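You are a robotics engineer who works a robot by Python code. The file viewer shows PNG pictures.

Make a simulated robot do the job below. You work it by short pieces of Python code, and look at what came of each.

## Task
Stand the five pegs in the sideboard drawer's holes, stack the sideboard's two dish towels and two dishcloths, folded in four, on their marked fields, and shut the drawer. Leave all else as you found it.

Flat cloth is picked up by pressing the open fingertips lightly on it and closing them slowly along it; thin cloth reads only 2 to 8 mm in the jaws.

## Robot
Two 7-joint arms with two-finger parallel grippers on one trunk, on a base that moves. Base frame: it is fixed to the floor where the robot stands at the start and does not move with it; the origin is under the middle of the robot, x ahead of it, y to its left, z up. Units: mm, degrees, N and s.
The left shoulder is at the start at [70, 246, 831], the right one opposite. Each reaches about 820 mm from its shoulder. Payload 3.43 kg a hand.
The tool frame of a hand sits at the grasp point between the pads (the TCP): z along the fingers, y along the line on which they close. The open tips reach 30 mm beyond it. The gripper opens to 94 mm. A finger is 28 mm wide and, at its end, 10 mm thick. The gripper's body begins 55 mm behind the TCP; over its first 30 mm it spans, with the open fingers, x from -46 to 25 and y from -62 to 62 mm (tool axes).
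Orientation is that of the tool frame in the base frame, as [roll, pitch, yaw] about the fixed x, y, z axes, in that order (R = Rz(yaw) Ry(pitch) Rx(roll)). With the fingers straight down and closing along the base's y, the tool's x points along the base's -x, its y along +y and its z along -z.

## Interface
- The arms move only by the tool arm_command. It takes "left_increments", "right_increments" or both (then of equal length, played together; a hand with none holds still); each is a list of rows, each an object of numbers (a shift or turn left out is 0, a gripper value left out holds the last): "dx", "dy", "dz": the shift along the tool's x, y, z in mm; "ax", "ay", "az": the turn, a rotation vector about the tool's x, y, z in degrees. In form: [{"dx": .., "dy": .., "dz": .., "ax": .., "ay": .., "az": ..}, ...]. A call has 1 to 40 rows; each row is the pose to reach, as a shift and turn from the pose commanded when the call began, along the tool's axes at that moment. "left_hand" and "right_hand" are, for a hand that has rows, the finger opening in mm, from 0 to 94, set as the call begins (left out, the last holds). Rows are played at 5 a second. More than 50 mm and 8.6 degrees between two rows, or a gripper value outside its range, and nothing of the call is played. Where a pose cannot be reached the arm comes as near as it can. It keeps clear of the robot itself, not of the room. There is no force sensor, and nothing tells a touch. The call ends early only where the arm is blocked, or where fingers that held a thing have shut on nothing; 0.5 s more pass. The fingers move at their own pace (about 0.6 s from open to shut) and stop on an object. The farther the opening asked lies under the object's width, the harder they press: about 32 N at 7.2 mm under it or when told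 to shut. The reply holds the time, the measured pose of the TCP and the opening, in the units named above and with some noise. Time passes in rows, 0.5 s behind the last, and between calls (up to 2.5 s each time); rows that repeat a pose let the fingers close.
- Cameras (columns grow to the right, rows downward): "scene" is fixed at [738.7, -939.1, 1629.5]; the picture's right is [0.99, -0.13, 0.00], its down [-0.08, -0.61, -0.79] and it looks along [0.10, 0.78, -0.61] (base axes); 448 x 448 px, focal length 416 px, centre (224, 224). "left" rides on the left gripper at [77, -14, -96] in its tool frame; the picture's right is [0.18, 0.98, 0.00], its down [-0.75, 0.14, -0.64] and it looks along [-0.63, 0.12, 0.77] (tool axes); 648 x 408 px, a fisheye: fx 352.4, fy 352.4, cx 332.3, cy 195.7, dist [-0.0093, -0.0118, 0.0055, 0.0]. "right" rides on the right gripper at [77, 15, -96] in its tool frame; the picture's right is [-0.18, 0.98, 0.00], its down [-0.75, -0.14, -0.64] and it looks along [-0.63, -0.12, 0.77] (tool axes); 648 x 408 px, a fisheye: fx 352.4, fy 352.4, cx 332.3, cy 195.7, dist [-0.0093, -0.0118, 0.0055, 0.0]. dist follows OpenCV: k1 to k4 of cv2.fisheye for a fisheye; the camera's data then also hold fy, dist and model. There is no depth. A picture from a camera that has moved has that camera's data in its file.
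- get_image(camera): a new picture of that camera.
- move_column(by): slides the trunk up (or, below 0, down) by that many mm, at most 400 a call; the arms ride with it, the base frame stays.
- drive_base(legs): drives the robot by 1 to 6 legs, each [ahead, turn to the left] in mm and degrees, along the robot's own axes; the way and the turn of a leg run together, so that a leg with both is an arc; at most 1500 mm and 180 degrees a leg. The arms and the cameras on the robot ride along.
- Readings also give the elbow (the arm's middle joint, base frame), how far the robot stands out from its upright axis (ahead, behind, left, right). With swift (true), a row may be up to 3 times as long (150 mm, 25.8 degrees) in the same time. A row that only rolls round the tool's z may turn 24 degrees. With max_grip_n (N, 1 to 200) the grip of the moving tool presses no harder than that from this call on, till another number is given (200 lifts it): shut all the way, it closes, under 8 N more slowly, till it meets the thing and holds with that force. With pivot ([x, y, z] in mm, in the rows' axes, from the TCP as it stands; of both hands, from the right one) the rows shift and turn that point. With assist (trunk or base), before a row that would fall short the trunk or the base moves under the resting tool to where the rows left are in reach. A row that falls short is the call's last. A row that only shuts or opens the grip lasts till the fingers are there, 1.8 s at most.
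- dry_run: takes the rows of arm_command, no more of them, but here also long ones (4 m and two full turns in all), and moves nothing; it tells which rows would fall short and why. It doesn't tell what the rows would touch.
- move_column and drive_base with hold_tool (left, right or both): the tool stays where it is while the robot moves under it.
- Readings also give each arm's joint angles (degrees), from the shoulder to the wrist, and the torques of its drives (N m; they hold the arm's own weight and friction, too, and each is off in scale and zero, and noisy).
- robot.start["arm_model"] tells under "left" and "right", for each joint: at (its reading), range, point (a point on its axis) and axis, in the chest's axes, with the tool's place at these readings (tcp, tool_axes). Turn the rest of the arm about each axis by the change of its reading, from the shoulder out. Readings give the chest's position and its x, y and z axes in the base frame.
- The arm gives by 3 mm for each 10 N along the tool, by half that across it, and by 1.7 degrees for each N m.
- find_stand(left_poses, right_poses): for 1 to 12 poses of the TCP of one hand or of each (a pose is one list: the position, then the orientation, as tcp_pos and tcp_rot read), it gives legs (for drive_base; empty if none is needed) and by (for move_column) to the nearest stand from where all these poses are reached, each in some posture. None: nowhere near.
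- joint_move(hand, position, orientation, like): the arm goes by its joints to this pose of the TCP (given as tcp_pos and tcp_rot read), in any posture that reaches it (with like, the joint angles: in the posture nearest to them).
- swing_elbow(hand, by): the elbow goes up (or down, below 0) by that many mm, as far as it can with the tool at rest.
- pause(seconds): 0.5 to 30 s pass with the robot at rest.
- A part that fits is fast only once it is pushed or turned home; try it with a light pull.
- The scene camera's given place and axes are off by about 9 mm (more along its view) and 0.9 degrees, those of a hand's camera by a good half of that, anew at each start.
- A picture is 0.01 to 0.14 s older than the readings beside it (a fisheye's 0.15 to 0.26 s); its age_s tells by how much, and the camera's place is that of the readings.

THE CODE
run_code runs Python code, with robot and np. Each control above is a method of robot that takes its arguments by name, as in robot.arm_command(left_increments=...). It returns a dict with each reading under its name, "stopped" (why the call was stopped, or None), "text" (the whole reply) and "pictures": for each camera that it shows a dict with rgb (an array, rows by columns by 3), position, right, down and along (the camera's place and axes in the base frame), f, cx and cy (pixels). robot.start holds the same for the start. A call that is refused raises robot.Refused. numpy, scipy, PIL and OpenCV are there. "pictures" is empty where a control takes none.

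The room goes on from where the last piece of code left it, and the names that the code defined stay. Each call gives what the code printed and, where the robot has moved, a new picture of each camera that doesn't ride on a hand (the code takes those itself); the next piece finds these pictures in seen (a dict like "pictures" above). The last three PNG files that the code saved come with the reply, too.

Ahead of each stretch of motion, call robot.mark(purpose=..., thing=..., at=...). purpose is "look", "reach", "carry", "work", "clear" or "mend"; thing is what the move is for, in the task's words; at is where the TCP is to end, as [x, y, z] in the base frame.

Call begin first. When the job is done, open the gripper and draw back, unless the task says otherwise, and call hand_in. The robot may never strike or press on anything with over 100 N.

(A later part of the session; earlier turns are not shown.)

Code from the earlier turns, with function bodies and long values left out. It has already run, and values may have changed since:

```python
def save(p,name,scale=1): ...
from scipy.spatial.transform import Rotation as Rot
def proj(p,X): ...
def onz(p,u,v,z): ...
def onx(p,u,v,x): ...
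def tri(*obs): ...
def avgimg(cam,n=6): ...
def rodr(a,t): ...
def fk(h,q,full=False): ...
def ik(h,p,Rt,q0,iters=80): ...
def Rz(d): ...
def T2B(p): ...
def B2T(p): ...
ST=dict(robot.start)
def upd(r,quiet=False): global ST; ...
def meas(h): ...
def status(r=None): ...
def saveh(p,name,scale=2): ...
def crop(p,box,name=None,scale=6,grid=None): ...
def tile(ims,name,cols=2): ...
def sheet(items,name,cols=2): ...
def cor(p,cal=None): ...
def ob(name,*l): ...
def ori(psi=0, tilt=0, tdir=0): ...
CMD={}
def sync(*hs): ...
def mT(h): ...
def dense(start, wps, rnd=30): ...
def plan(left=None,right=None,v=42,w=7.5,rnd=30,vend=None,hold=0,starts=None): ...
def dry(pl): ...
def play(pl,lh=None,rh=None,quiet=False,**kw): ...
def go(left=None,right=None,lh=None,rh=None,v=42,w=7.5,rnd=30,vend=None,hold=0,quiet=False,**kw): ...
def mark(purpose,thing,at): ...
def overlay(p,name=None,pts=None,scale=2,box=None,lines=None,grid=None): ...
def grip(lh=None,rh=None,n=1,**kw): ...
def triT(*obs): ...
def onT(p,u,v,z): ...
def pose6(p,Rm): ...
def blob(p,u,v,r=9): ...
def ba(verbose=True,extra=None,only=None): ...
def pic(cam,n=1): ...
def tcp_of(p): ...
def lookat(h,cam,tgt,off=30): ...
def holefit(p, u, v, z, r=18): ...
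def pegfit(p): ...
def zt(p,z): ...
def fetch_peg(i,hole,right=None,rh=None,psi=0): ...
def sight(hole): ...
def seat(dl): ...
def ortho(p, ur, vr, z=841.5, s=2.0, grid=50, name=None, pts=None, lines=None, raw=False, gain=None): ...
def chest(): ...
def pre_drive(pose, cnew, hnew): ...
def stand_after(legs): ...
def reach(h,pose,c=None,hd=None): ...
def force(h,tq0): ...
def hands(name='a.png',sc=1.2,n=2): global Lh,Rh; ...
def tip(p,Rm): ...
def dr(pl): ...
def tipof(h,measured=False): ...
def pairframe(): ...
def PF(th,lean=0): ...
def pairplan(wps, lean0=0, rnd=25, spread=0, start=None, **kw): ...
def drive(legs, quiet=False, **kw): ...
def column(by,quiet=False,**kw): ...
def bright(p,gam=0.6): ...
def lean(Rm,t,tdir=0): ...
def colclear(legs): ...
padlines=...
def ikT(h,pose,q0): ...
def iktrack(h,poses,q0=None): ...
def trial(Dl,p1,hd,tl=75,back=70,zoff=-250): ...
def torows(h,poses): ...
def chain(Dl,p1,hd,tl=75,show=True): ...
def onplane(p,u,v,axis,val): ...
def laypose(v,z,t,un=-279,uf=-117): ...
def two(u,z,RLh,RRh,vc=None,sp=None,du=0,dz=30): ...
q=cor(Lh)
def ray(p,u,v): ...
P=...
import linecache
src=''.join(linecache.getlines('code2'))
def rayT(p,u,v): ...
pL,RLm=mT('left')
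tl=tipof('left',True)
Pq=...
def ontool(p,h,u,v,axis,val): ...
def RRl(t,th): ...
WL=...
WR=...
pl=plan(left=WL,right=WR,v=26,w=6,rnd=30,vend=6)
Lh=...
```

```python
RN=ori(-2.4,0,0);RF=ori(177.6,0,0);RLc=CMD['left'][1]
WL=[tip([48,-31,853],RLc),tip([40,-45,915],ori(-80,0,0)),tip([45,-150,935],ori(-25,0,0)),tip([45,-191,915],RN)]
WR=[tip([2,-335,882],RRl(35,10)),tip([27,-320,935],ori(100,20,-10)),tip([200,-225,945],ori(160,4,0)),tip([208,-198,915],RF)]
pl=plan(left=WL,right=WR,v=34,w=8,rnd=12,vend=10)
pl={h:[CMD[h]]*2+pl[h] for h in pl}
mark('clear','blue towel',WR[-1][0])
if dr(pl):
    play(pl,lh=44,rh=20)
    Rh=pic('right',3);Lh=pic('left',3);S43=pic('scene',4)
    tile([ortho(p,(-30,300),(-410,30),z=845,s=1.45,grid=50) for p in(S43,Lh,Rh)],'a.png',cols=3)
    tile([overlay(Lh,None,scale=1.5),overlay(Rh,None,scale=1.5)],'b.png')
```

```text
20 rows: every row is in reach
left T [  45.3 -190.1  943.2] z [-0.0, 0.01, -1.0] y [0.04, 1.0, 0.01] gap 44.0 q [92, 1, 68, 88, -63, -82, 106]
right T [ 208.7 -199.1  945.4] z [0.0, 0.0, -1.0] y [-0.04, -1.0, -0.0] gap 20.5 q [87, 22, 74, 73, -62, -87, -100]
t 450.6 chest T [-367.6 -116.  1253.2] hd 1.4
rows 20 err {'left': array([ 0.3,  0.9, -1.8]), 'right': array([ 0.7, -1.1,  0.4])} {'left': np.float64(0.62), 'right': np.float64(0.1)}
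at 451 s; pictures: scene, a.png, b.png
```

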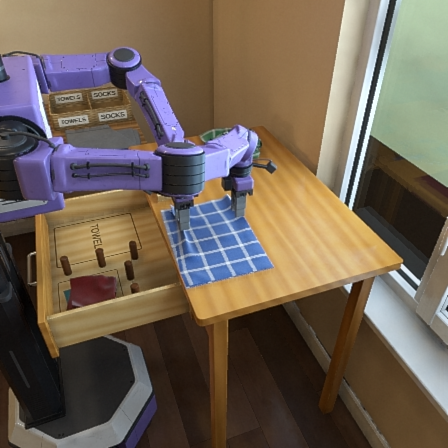

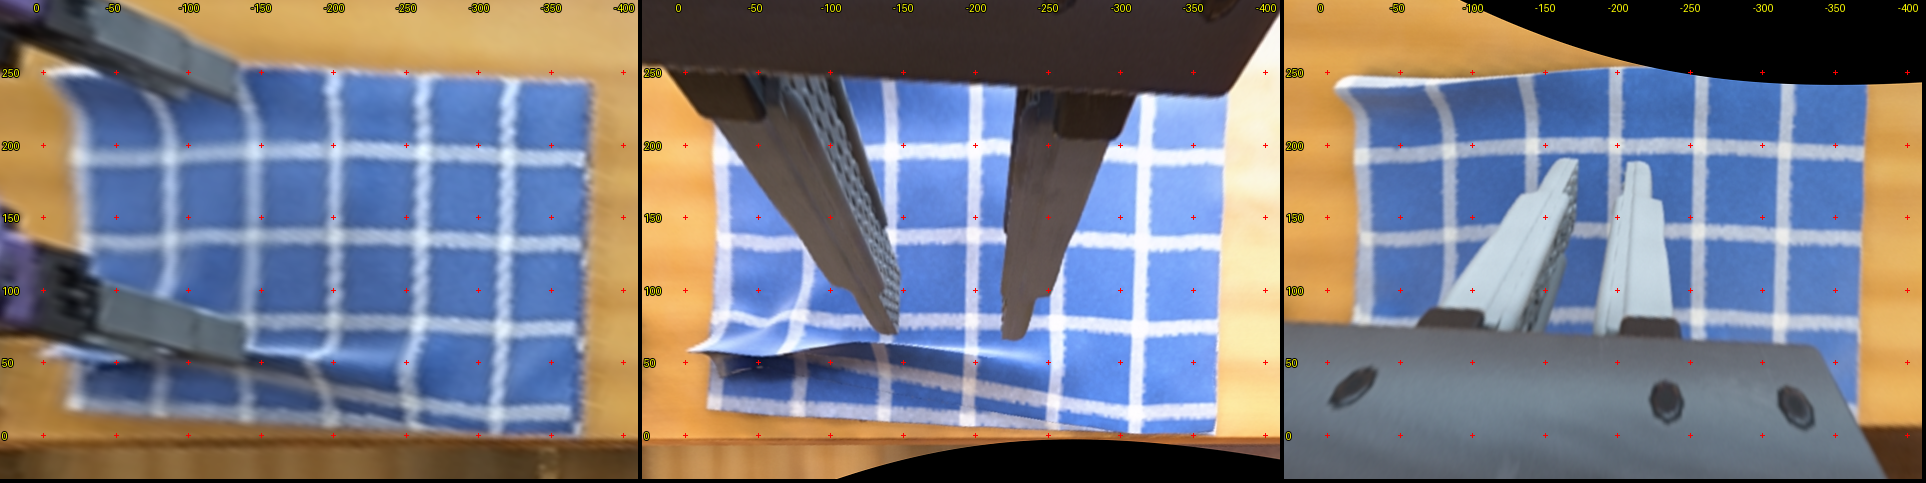

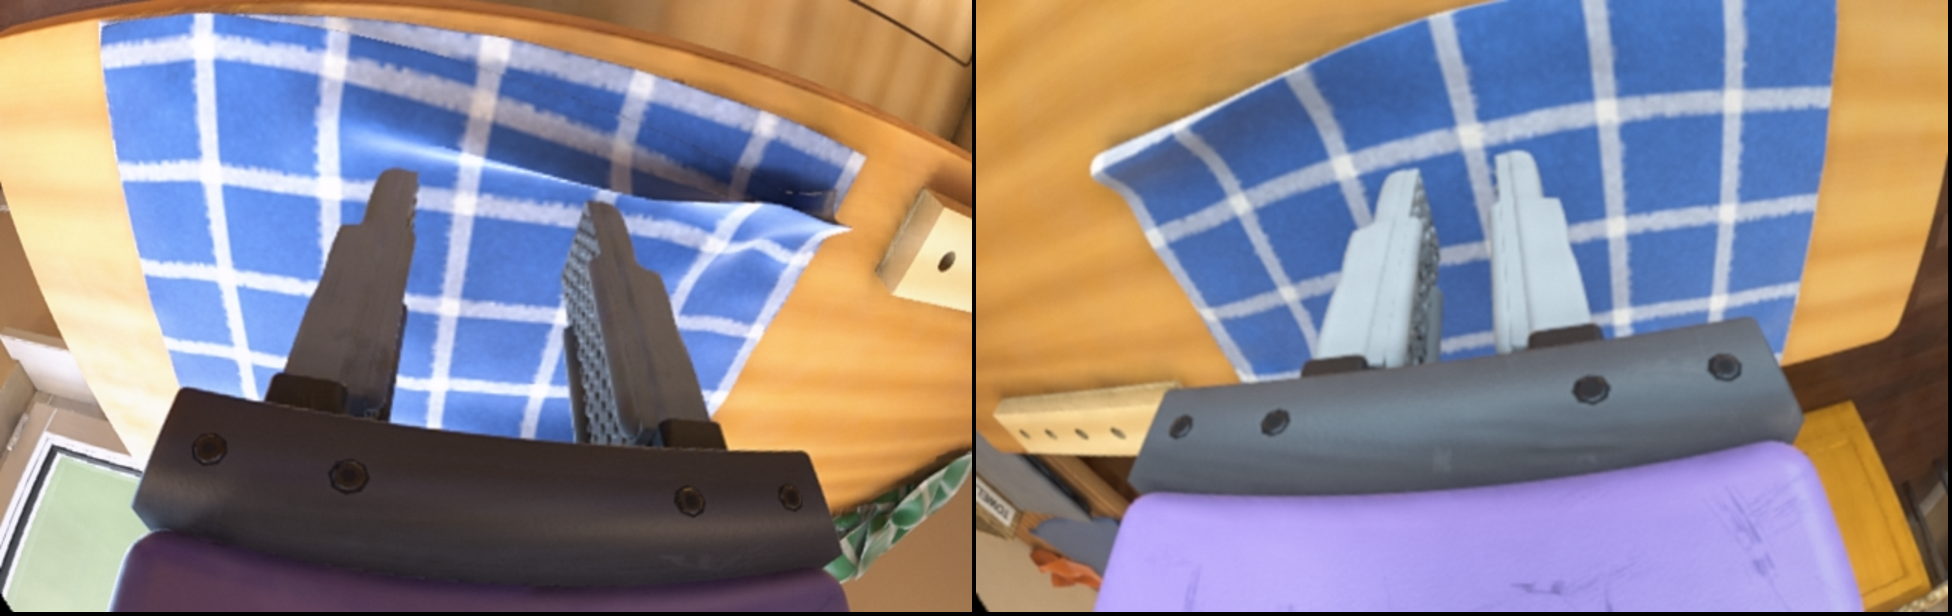

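```python
sync('left')
WL=[tip([96,-96,890],RN),tip([98,-92,847],RN),tip([-10,-88,846.5],RN),tip([-5,-110,900],RN),tip([42,-191,915],RN)]
pl=plan(left=WL,v=24,w=8,rnd=8,vend=10)
mark('work','blue towel',WL[2][0])
if dr(pl):
    play(pl,lh=94)
    Rh=pic('right',3);Lh=pic('left',3);S43=pic('scene',4)
    tile([ortho(p,(-30,300),(-410,30),z=844,s=2.1,grid=50) for p in(S43,Lh)],'a.png',cols=3)
    tile([overlay(Lh,None,scale=1.5),overlay(Rh,None,scale=1.5)],'b.png')
```

```text
19 rows: every row is in reach
left T [  41.3 -190.2  944.9] z [-0.0, -0.0, -1.0] y [0.04, 1.0, -0.0] gap 93.5 q [92, 1, 68, 89, -64, -81, 106]
right T [ 208.8 -198.1  945.6] z [0.0, -0.0, -1.0] y [-0.04, -1.0, -0.0] gap 20.5 q [87, 21, 74, 72, -62, -86, -100]
t 454.9 chest T [-367.8 -115.6 1256.7] hd 1.4
rows 19 err {'left': array([-0.7,  0.8, -0.1])} {'left': np.float64(0.14)}
at 455 s; pictures: scene, a.png, b.png
```

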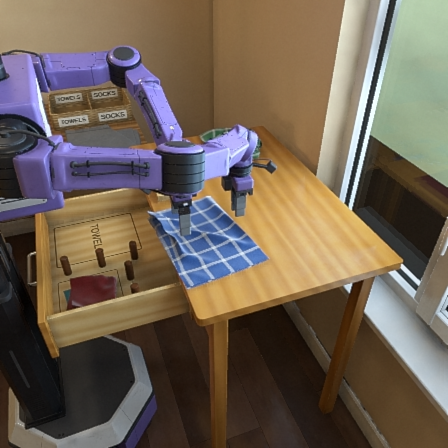

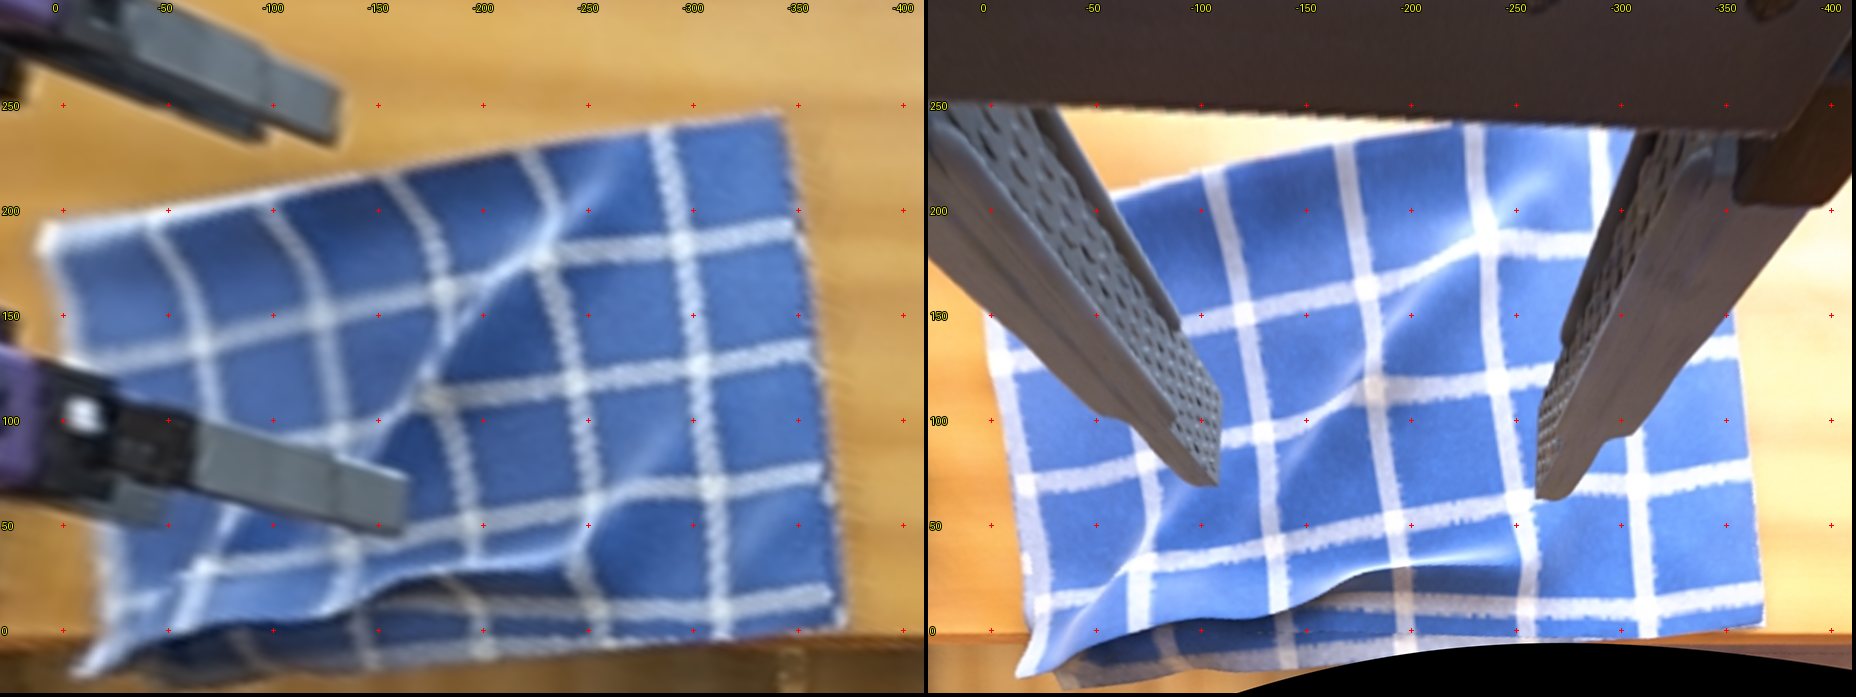

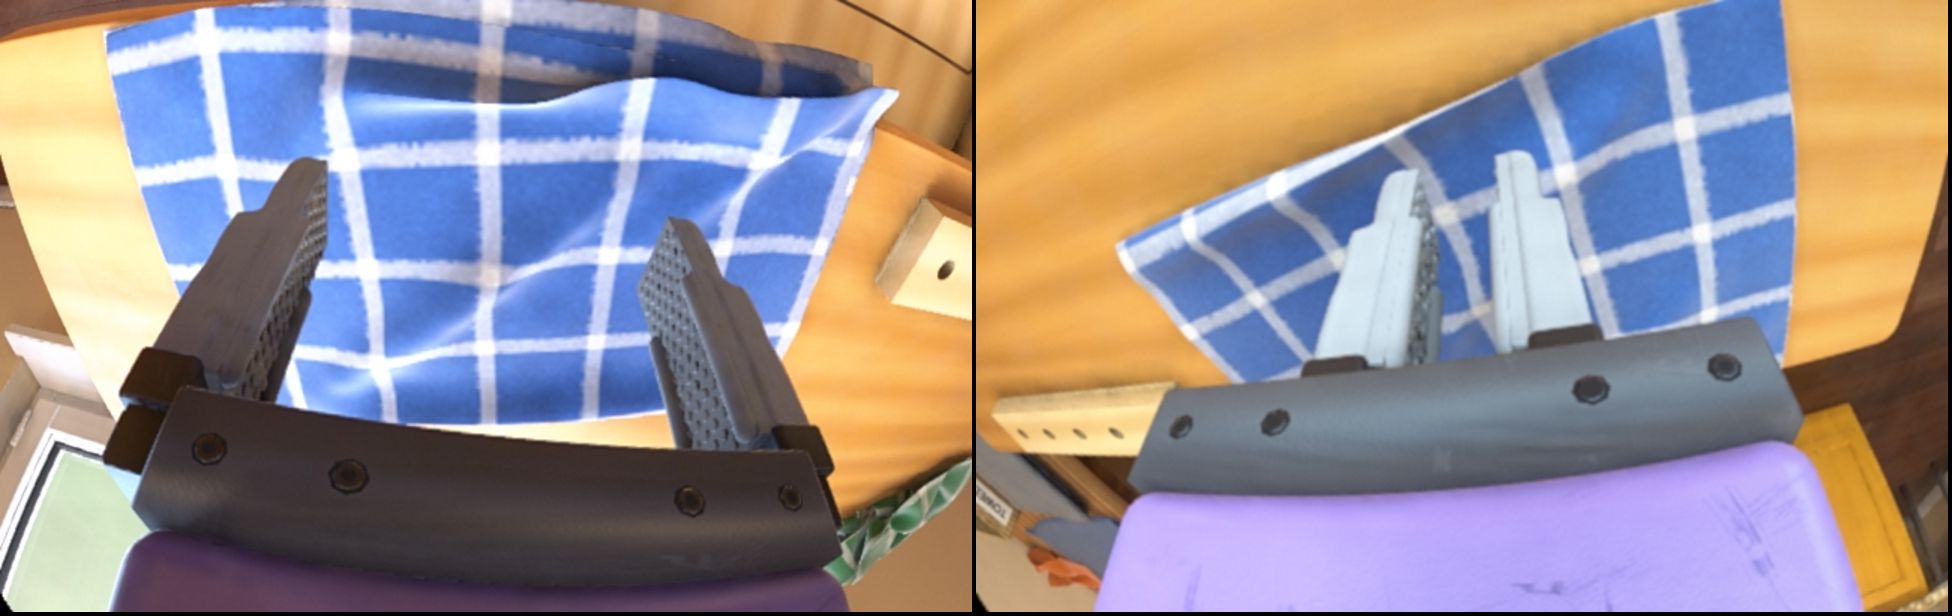

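```python
RN=ori(6,0,0);RF=ori(188,0,0)
PN=np.array([66,-186,844.]);PF_=np.array([183,-170,844.])
ln=padlines(PN,RN,70)+padlines(PF_,RF,70)
tile([ortho(p,(-30,260),(-300,-70),z=844,s=2.7,grid=50,lines=ln) for p in(S43,Lh,Rh)],'a.png',cols=3)
print(dr(plan(left=[tip(PN,RN)],right=[tip(PF_,RF)])))
```

```text
4 rows: every row is in reach
True
at 455 s; pictures: scene, a.png
```

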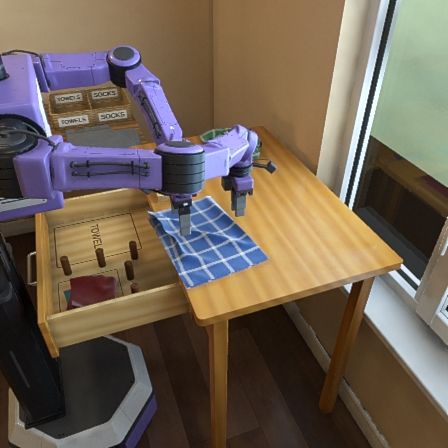

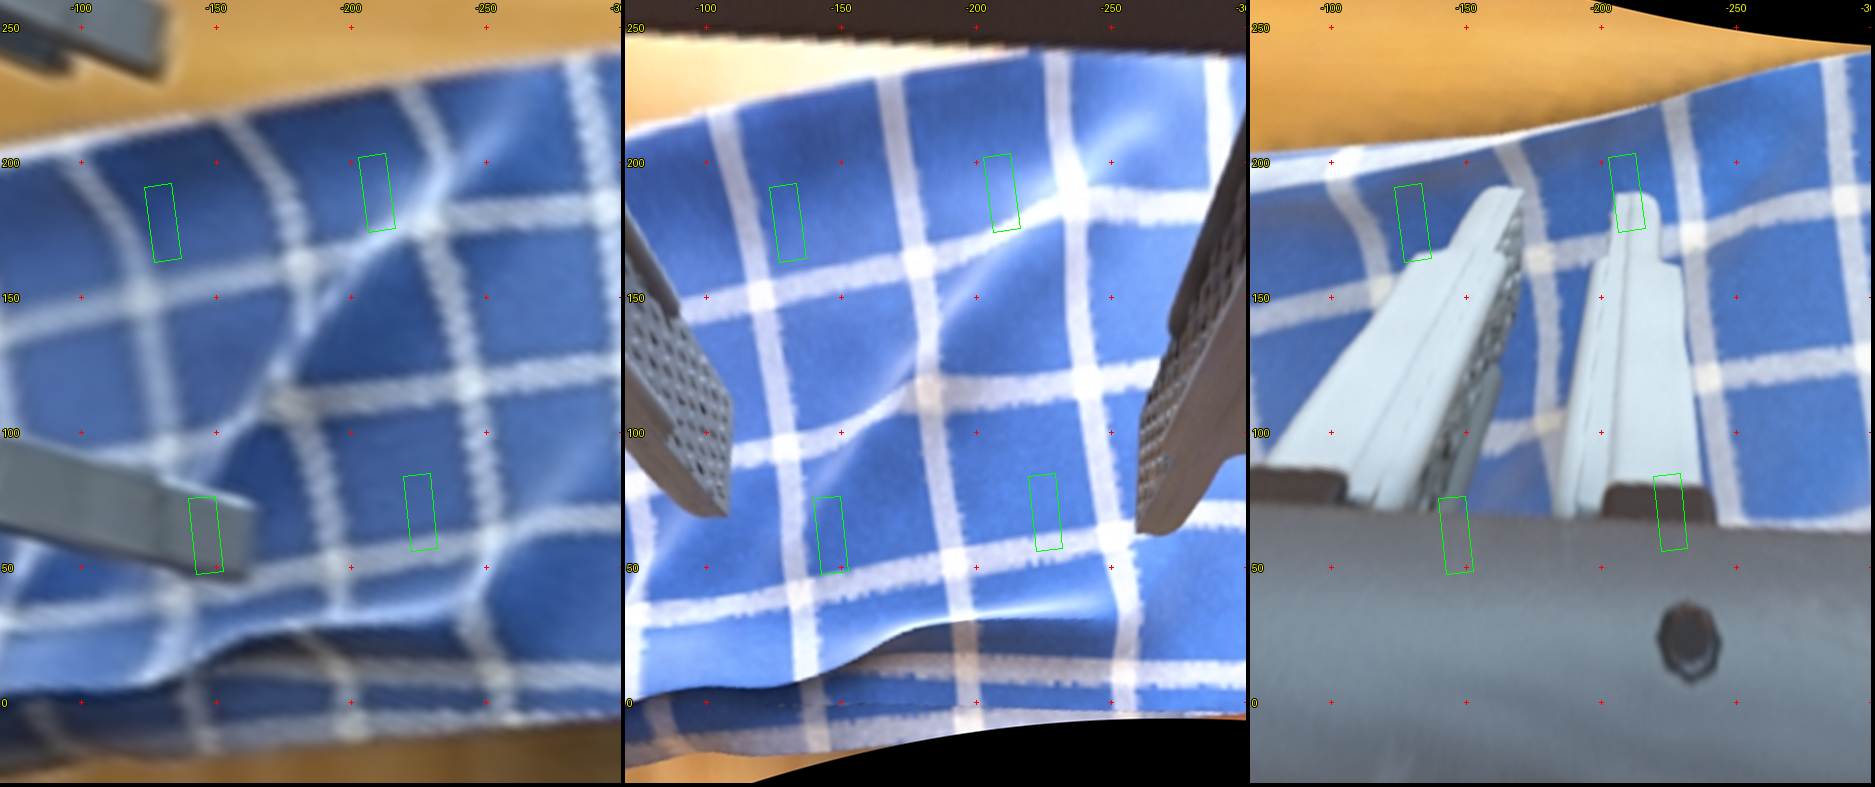

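```python
R1=ori(9,0,0);R2=ori(4,0,0)
WL=[tip([112,-62,885],R1),tip([112,-60,841.5],R1),tip([150,-48,841.5],R2),tip([150,-50,895],R2),tip([72,-180,915],R2)]
p1_=plan(left=WL[:2],v=30,w=8,rnd=10,vend=3)['left']
p2_=plan(left=WL[2:3],v=12,vend=4,starts={'left':WL[1]})['left']
p3_=plan(left=WL[3:],v=30,rnd=15,vend=8,starts={'left':WL[2]})['left']
pl={'left':p1_+p2_+p3_}
mark('mend','blue towel',WL[2][0])
if dr(pl):
    play(pl,lh=70)
    Rh=pic('right',3);Lh=pic('left',3);S43=pic('scene',4)
    tile([ortho(p,(-30,300),(-410,50),z=844,s=1.4,grid=50) for p in(S43,Lh,Rh)],'a.png',cols=3)
    tile([overlay(Lh,None,scale=1.5),overlay(Rh,None,scale=1.5)],'b.png')
```

```text
25 rows: every row is in reach
left T [  72.  -179.6  944.7] z [-0.0, -0.0, -1.0] y [-0.07, 1.0, -0.0] gap 69.5 q [93, 2, 68, 85, -62, -81, 106]
right T [ 208.8 -198.1  945.5] z [0.0, 0.0, -1.0] y [-0.04, -1.0, -0.0] gap 20.5 q [87, 22, 74, 72, -62, -87, -100]
t 460.4 chest T [-367.8 -115.7 1252.9] hd 1.4
rows 25 err {'left': array([ 0. ,  0.4, -0.3])} {'left': np.float64(0.24)}
at 460 s; pictures: scene, a.png, b.png
```

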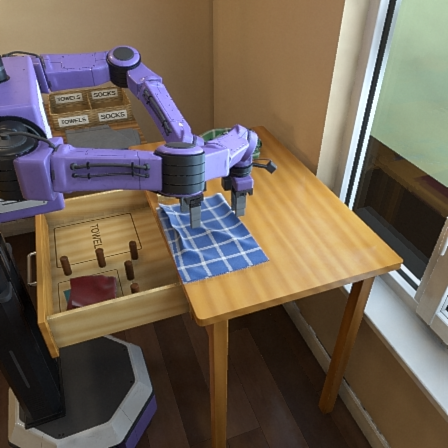

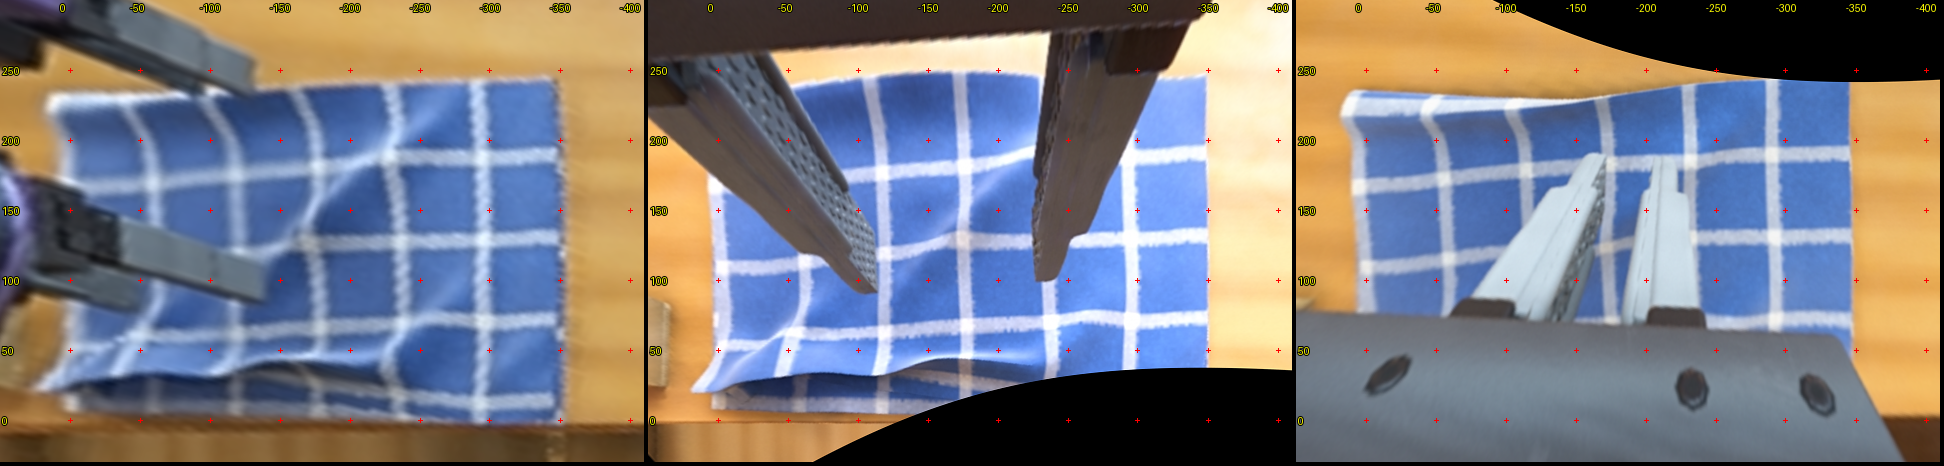

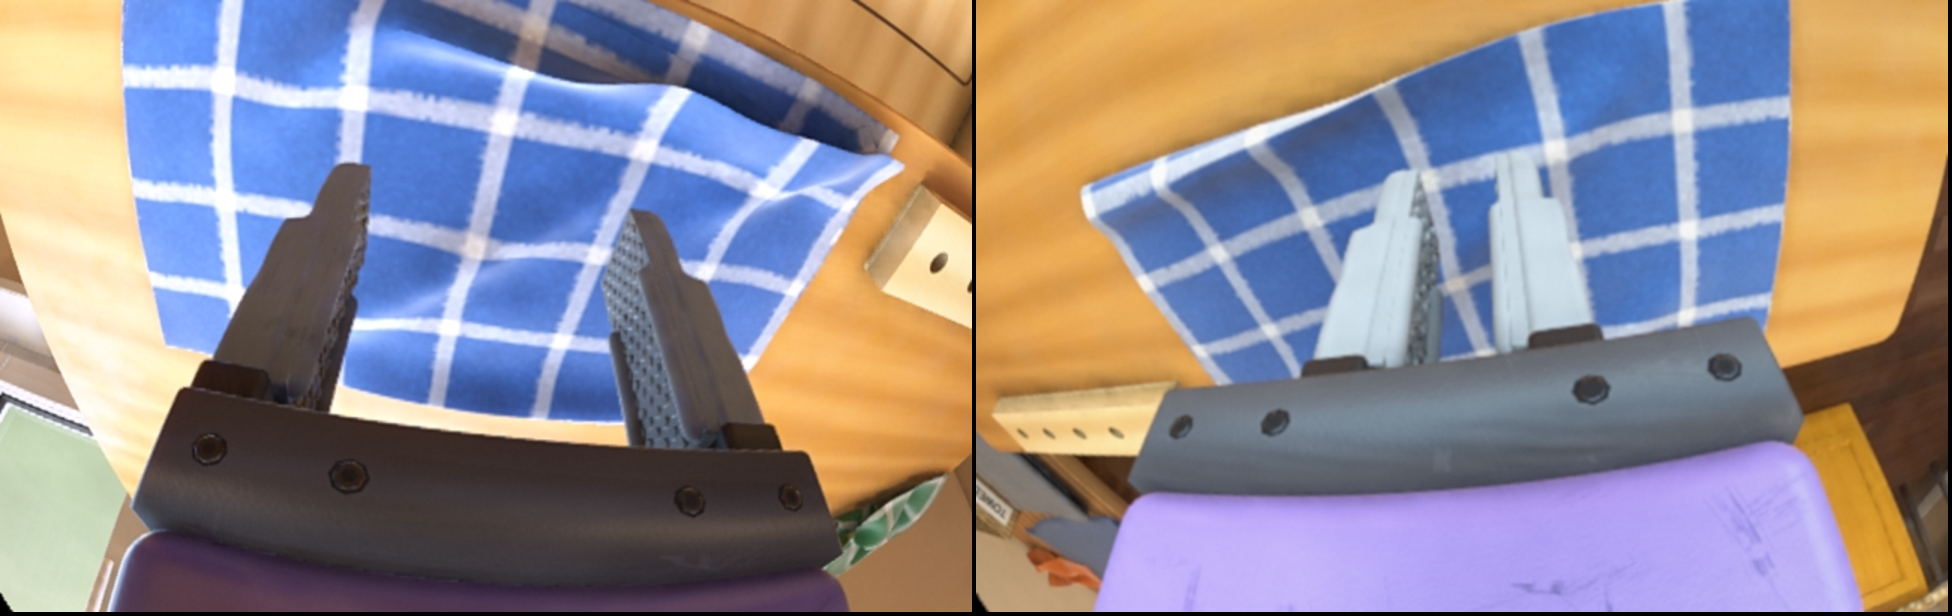

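```python
sync()
RN=ori(2,0,0);RF=ori(182,0,0)
PN=np.array([70,-173,838.]);PF_=np.array([189,-170,837.6])
mark('reach','blue towel',PN+[0,0,30])
pl=plan(left=[tip(PN+[0,0,25],RN),tip(PN,RN)],right=[tip(PF_+[0,0,25],RF),tip(PF_,RF)],v=20,rnd=8,vend=3,hold=1)
if dr(pl):
    play(pl,lh=72,rh=72)
    print(tipof('left',True),tipof('right',True))
    L0=pic('left',2);R0_=pic('right',2)
    grip(lh=0,rh=0,n=1,max_grip_n=22)
    if max(ST['left_opening'] if 'left_opening' in ST else 0,0)>0: pass
    Rh=pic('right',2);Lh=pic('left',2);S44=pic('scene',3)
    tile([overlay(L0,None,scale=1.5),overlay(R0_,None,scale=1.5),overlay(Lh,None,scale=1.5),overlay(Rh,None,scale=1.5)],'b.png')
    tile([ortho(p,(-30,300),(-410,50),z=844,s=1.4,grid=50) for p in(S44,Lh,Rh)],'a.png',cols=3)
```

```text
9 rows: every row is in reach
left T [  69.4 -173.4  872.4] z [0.0, -0.0, -1.0] y [-0.03, 1.0, -0.0] gap 71.5 q [84, 0, 64, 79, -70, -75, 102]
right T [ 188.7 -169.8  871.8] z [0.01, 0.0, -1.0] y [0.04, -1.0, -0.0] gap 72.2 q [80, 16, 71, 68, -69, -78, -105]
t 462.5 chest T [-369.8 -115.7 1254. ] hd 1.39
rows 9 err {'left': array([-0.6, -0.4,  4.4]), 'right': array([-0.3,  0.2,  4.2])} {'left': np.float64(0.22), 'right': np.float64(0.32)}
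[  69.5 -173.5  842.4] [ 188.9 -169.8  841.8]
left T [  69.  -173.1  872.6] z [0.01, -0.0, -1.0] y [-0.03, 1.0, -0.01] gap 13.9 q [84, 0, 64, 79, -71, -74, 102]
right T [ 188.2 -168.3  872. ] z [0.01, 0.0, -1.0] y [0.03, -1.0, -0.0] gap 14.1 q [80, 16, 72, 68, -70, -79, -104]
t 465.1 chest T [-369.7 -115.1 1254. ] hd 1.4
rows 1 err {'left': array([-1. , -0.1,  4.6]), 'right': array([-0.8,  1.7,  4.4])} {'left': np.float64(0.5), 'right': np.float64(0.45)}
at 465 s; pictures: scene, b.png, a.png
```

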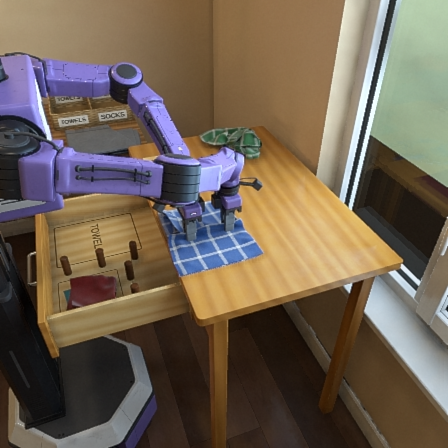

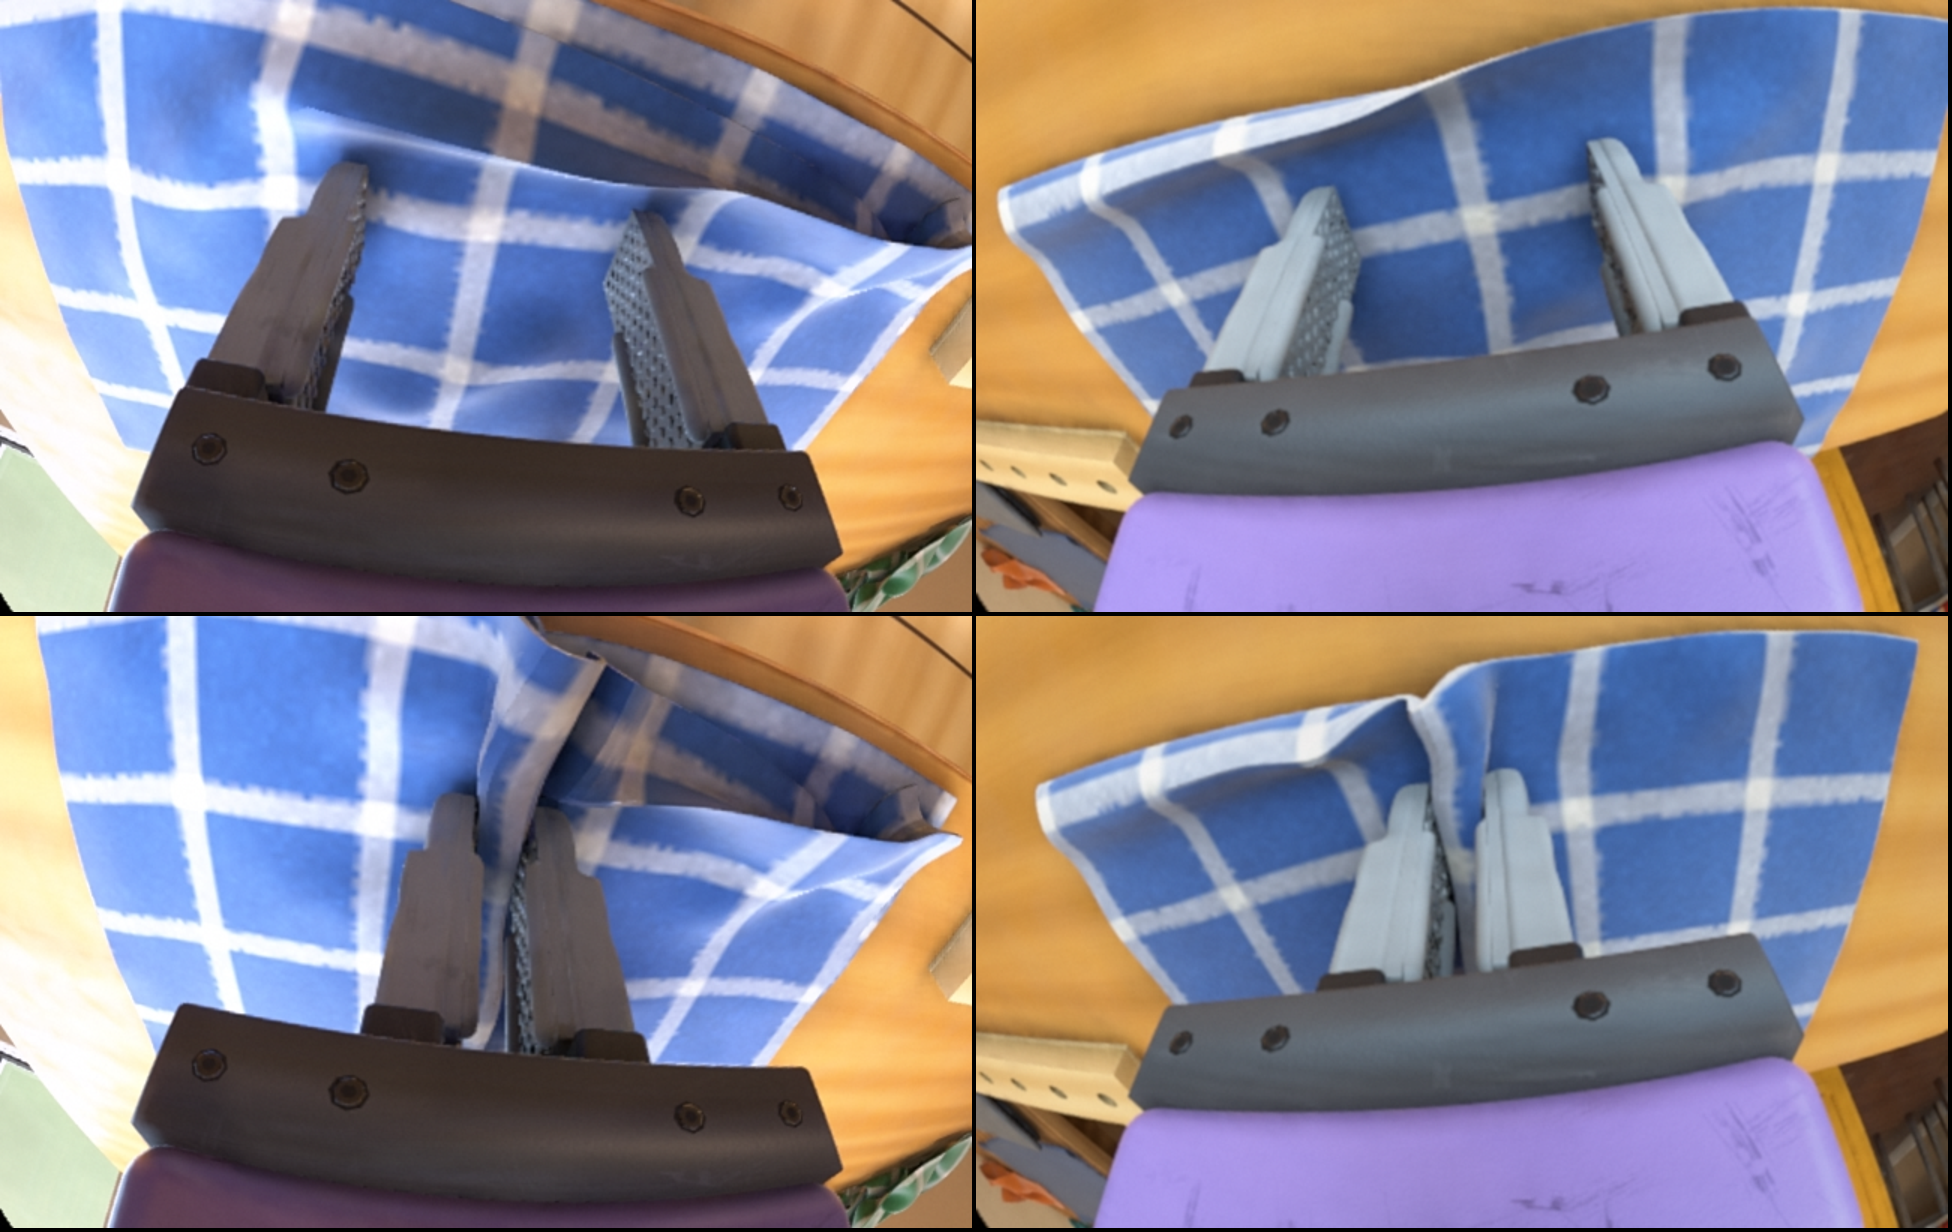

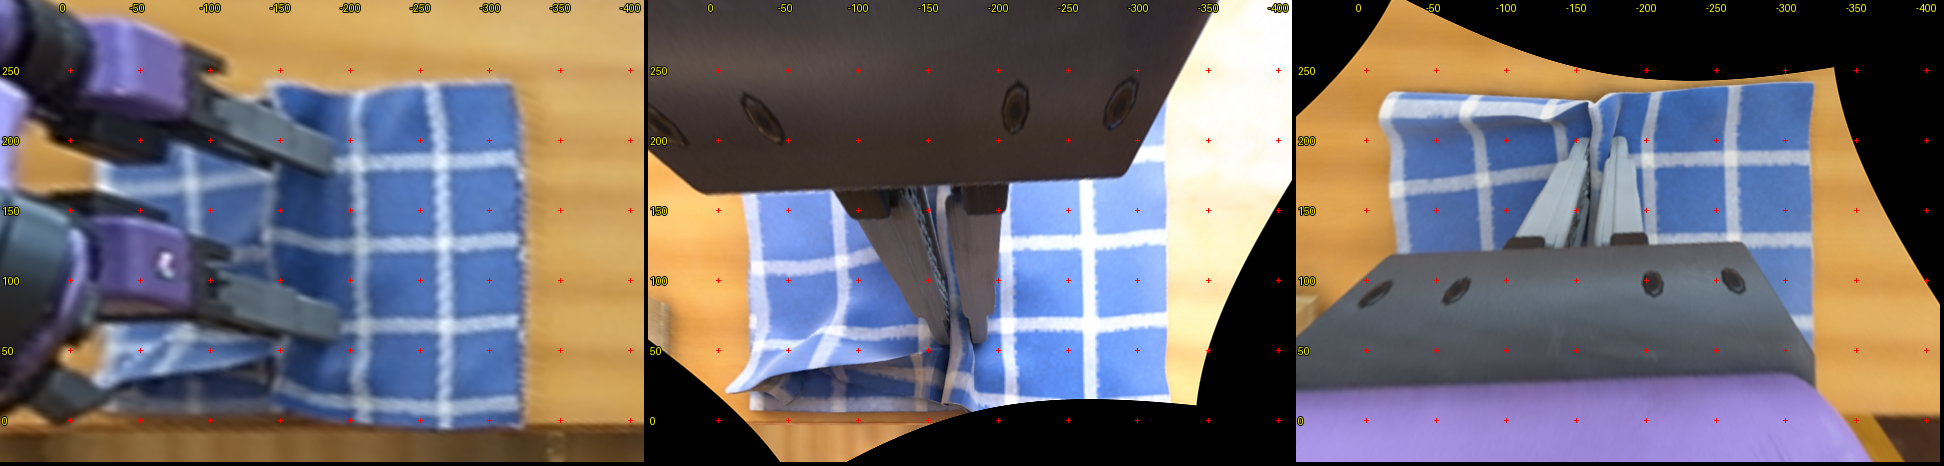

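```python
play({'left':[tip(PN+[0,0,3],RN)],'right':[tip(PF_+[0,0,3],RF)]},lh=0,rh=0,max_grip_n=200)
grip(lh=0,rh=0,n=1)
Rh=pic('right',2);Lh=pic('left',2)
tile([overlay(Lh,None,scale=4,box=(250,0,450,230)),overlay(Rh,None,scale=4,box=(230,0,430,230))],'b.png')
```

```text
left T [  69.5 -173.   872.9] z [0.01, -0.01, -1.0] y [-0.03, 1.0, -0.01] gap 11.2 q [85, 1, 64, 80, -70, -74, 102]
right T [ 188.4 -169.6  872.1] z [0.0, 0.0, -1.0] y [0.03, -1.0, -0.0] gap 11.2 q [80, 16, 72, 68, -69, -79, -104]
t 466.1 chest T [-369.  -115.7 1253.9] hd 1.39
rows 1 err {'left': array([-0.5,  0. ,  1.9]), 'right': array([-0.6,  0.4,  1.5])} {'left': np.float64(0.44), 'right': np.float64(0.22)}
left T [  69.5 -172.9  872.9] z [0.01, -0.01, -1.0] y [-0.03, 1.0, -0.01] gap 11.2 q [85, 1, 64, 80, -70, -74, 102]
right T [ 188.5 -169.6  872.1] z [0.0, 0.0, -1.0] y [0.03, -1.0, -0.0] gap 11.2 q [80, 16, 72, 68, -69, -79, -104]
t 466.3 chest T [-369.  -115.6 1254. ] hd 1.39
rows 1 err {'left': array([-0.5,  0.1,  1.9]), 'right': array([-0.5,  0.4,  1.5])} {'left': np.float64(0.51), 'right': np.float64(0.22)}
at 466 s; pictures: scene, b.png
```

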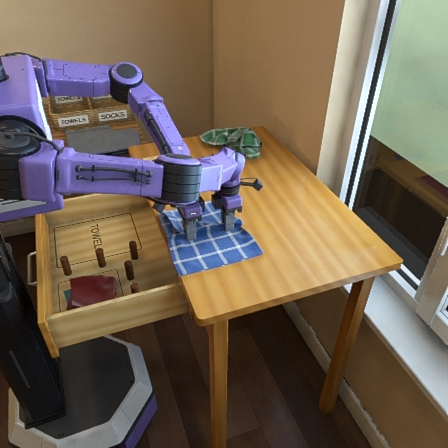

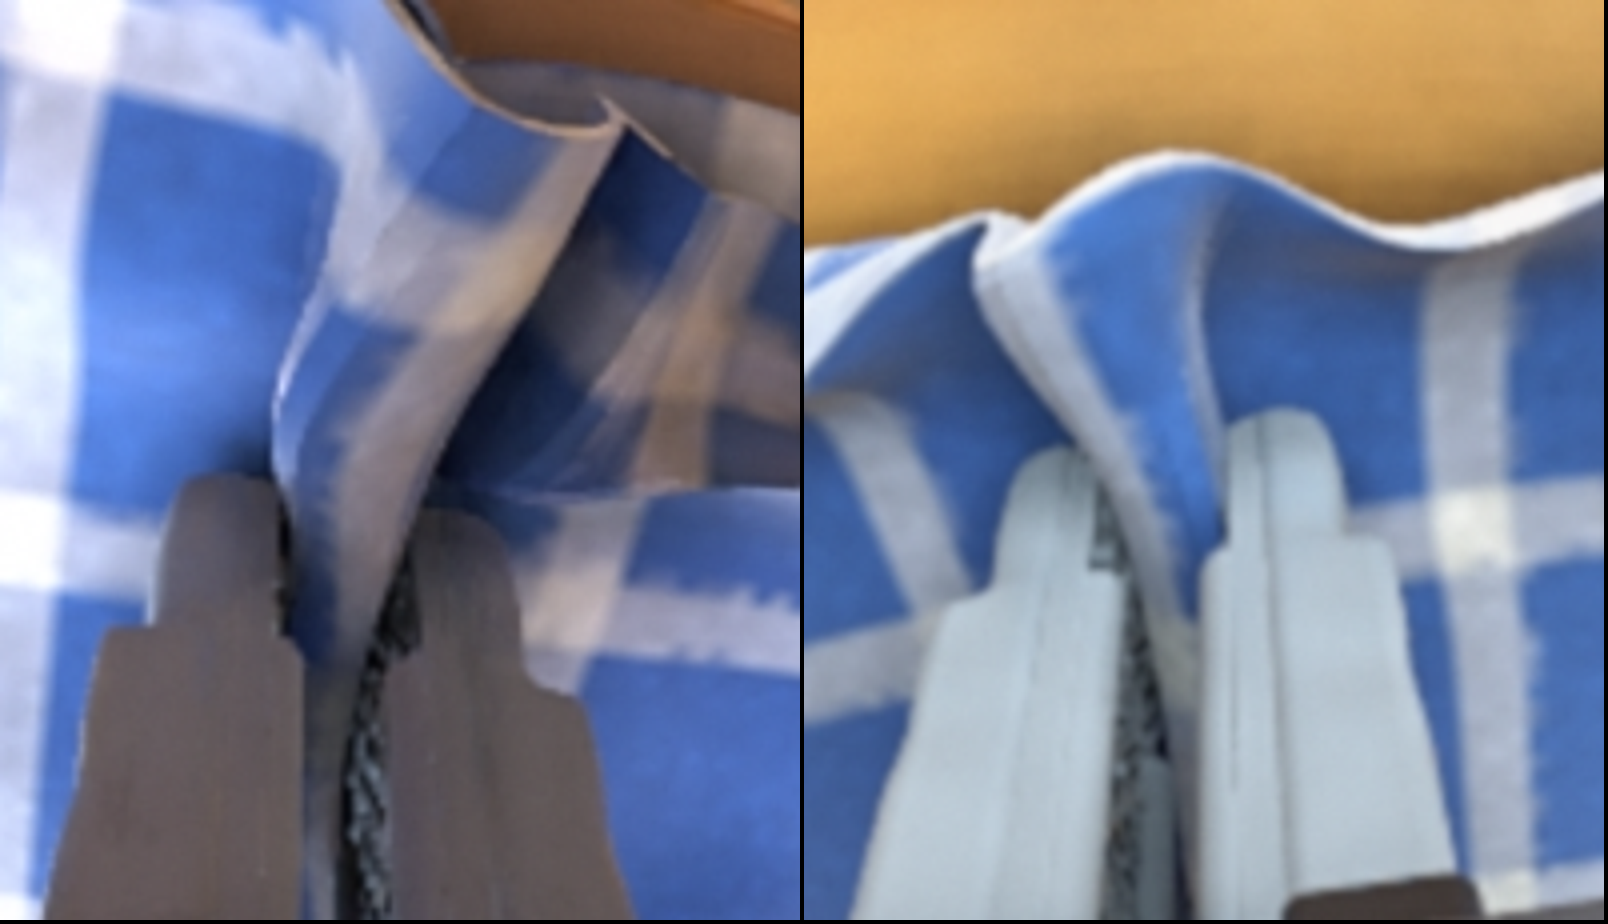

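```python
RN2=lean(RN,20,92);RF2=lean(RF,20,92)
a=tip([69.5,-174.5,850],RN2);b=tip([188.5,-171,849.5],RF2)
pl=plan(left=[a],right=[b],v=10,w=5,vend=4)
pl={h:[CMD[h]]+pl[h] for h in pl}
mark('mend','blue towel',a[0])
if dr(pl):
    play(pl,lh=24,rh=24)
    grip(lh=0,rh=0,n=2,max_grip_n=200)
    Rh=pic('right',2);Lh=pic('left',2)
    tile([overlay(Lh,None,scale=4,box=(230,0,450,230)),overlay(Rh,None,scale=4,box=(220,0,440,230))],'b.png')
```

```text
7 rows: every row is in reach
left T [  69.6 -184.6  878.7] z [-0.01, 0.34, -0.94] y [-0.03, 0.94, 0.34] gap 24.2 q [85, -17, 58, 61, -54, -97, 108]
right T [ 188.9 -182.2  877.9] z [-0.01, 0.34, -0.94] y [0.03, -0.94, -0.34] gap 24.2 q [75, 28, 80, 74, -65, -65, -122]
t 468.4 chest T [-368.  -116.2 1253. ] hd 1.39
rows 7 err {'left': array([-0.3,  0.2,  0.5]), 'right': array([ 0. , -0.9,  0.2])} {'left': np.float64(0.3), 'right': np.float64(0.14)}
left T [  69.9 -184.5  878.9] z [-0.01, 0.34, -0.94] y [-0.03, 0.94, 0.34] gap 3.7 q [85, -17, 58, 60, -54, -97, 108]
right T [ 188.7 -181.8  878.6] z [-0.01, 0.34, -0.94] y [0.03, -0.94, -0.34] gap 3.1 q [75, 29, 80, 74, -65, -65, -122]
t 469.1 chest T [-368.  -115.6 1253. ] hd 1.4
rows 2 err {'left': array([0. , 0.3, 0.7]), 'right': array([-0.1, -0.6,  0.9])} {'left': np.float64(0.37), 'right': np.float64(0.1)}
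at 469 s; pictures: scene, b.png
```

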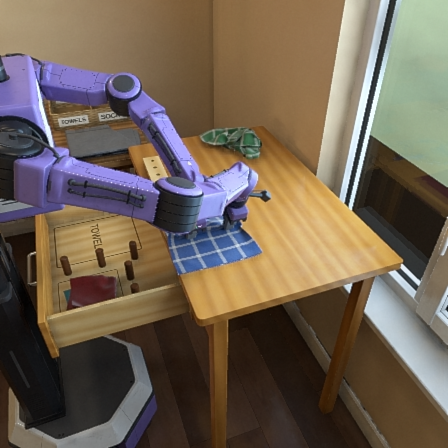

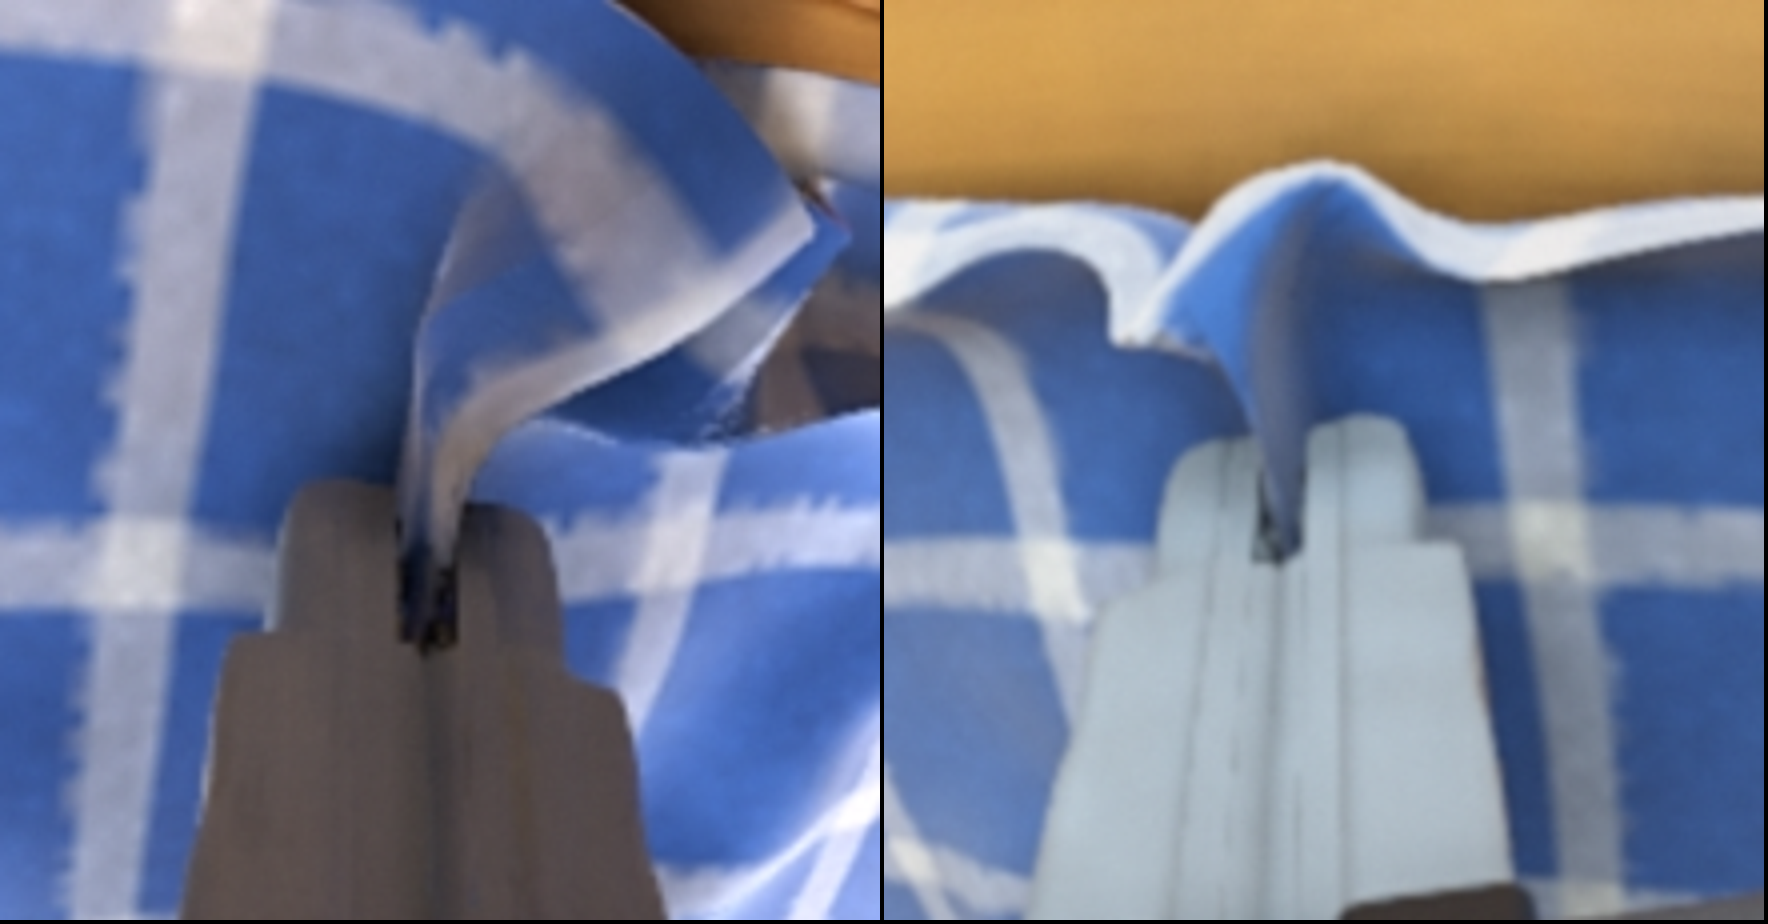

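```python
mark('carry','blue towel',(-236,26,746))
RN3=lean(RN,8,92);RF3=lean(RF,8,92)
pl=plan(left=[tip([69,-174,1035],RN3)],right=[tip([190,-170,1035],RF3)],v=26,w=5,vend=8)
if dr(pl):
    play(pl)
    Rh=pic('right',2);Lh=pic('left',2);S44=pic('scene',4)
    tile([overlay(Lh,None,scale=3,box=(200,0,480,280),grid=20),overlay(Rh,None,scale=3,box=(200,0,440,280),grid=20)],'b.png')
    overlay(S44,'a.png',scale=8,box=(150,150,270,260),grid=10)
```

```text
10 rows: every row is in reach
left T [  68.7 -177.6 1065. ] z [0.0, 0.14, -0.99] y [-0.04, 0.99, 0.14] gap 3.7 q [106, 0, 74, 85, -42, -101, 112]
right T [ 188.7 -174.2 1064.5] z [-0.0, 0.14, -0.99] y [0.03, -0.99, -0.14] gap 3.1 q [98, 27, 79, 83, -50, -92, -99]
t 471.6 chest T [-367.9 -115.7 1254.2] hd 1.4
rows 10 err {'left': array([-0.4,  0.6,  0.3]), 'right': array([-1.4, -0.1, -0.2])} {'left': np.float64(0.32), 'right': np.float64(0.14)}
at 472 s; pictures: scene, b.png, a.png
```

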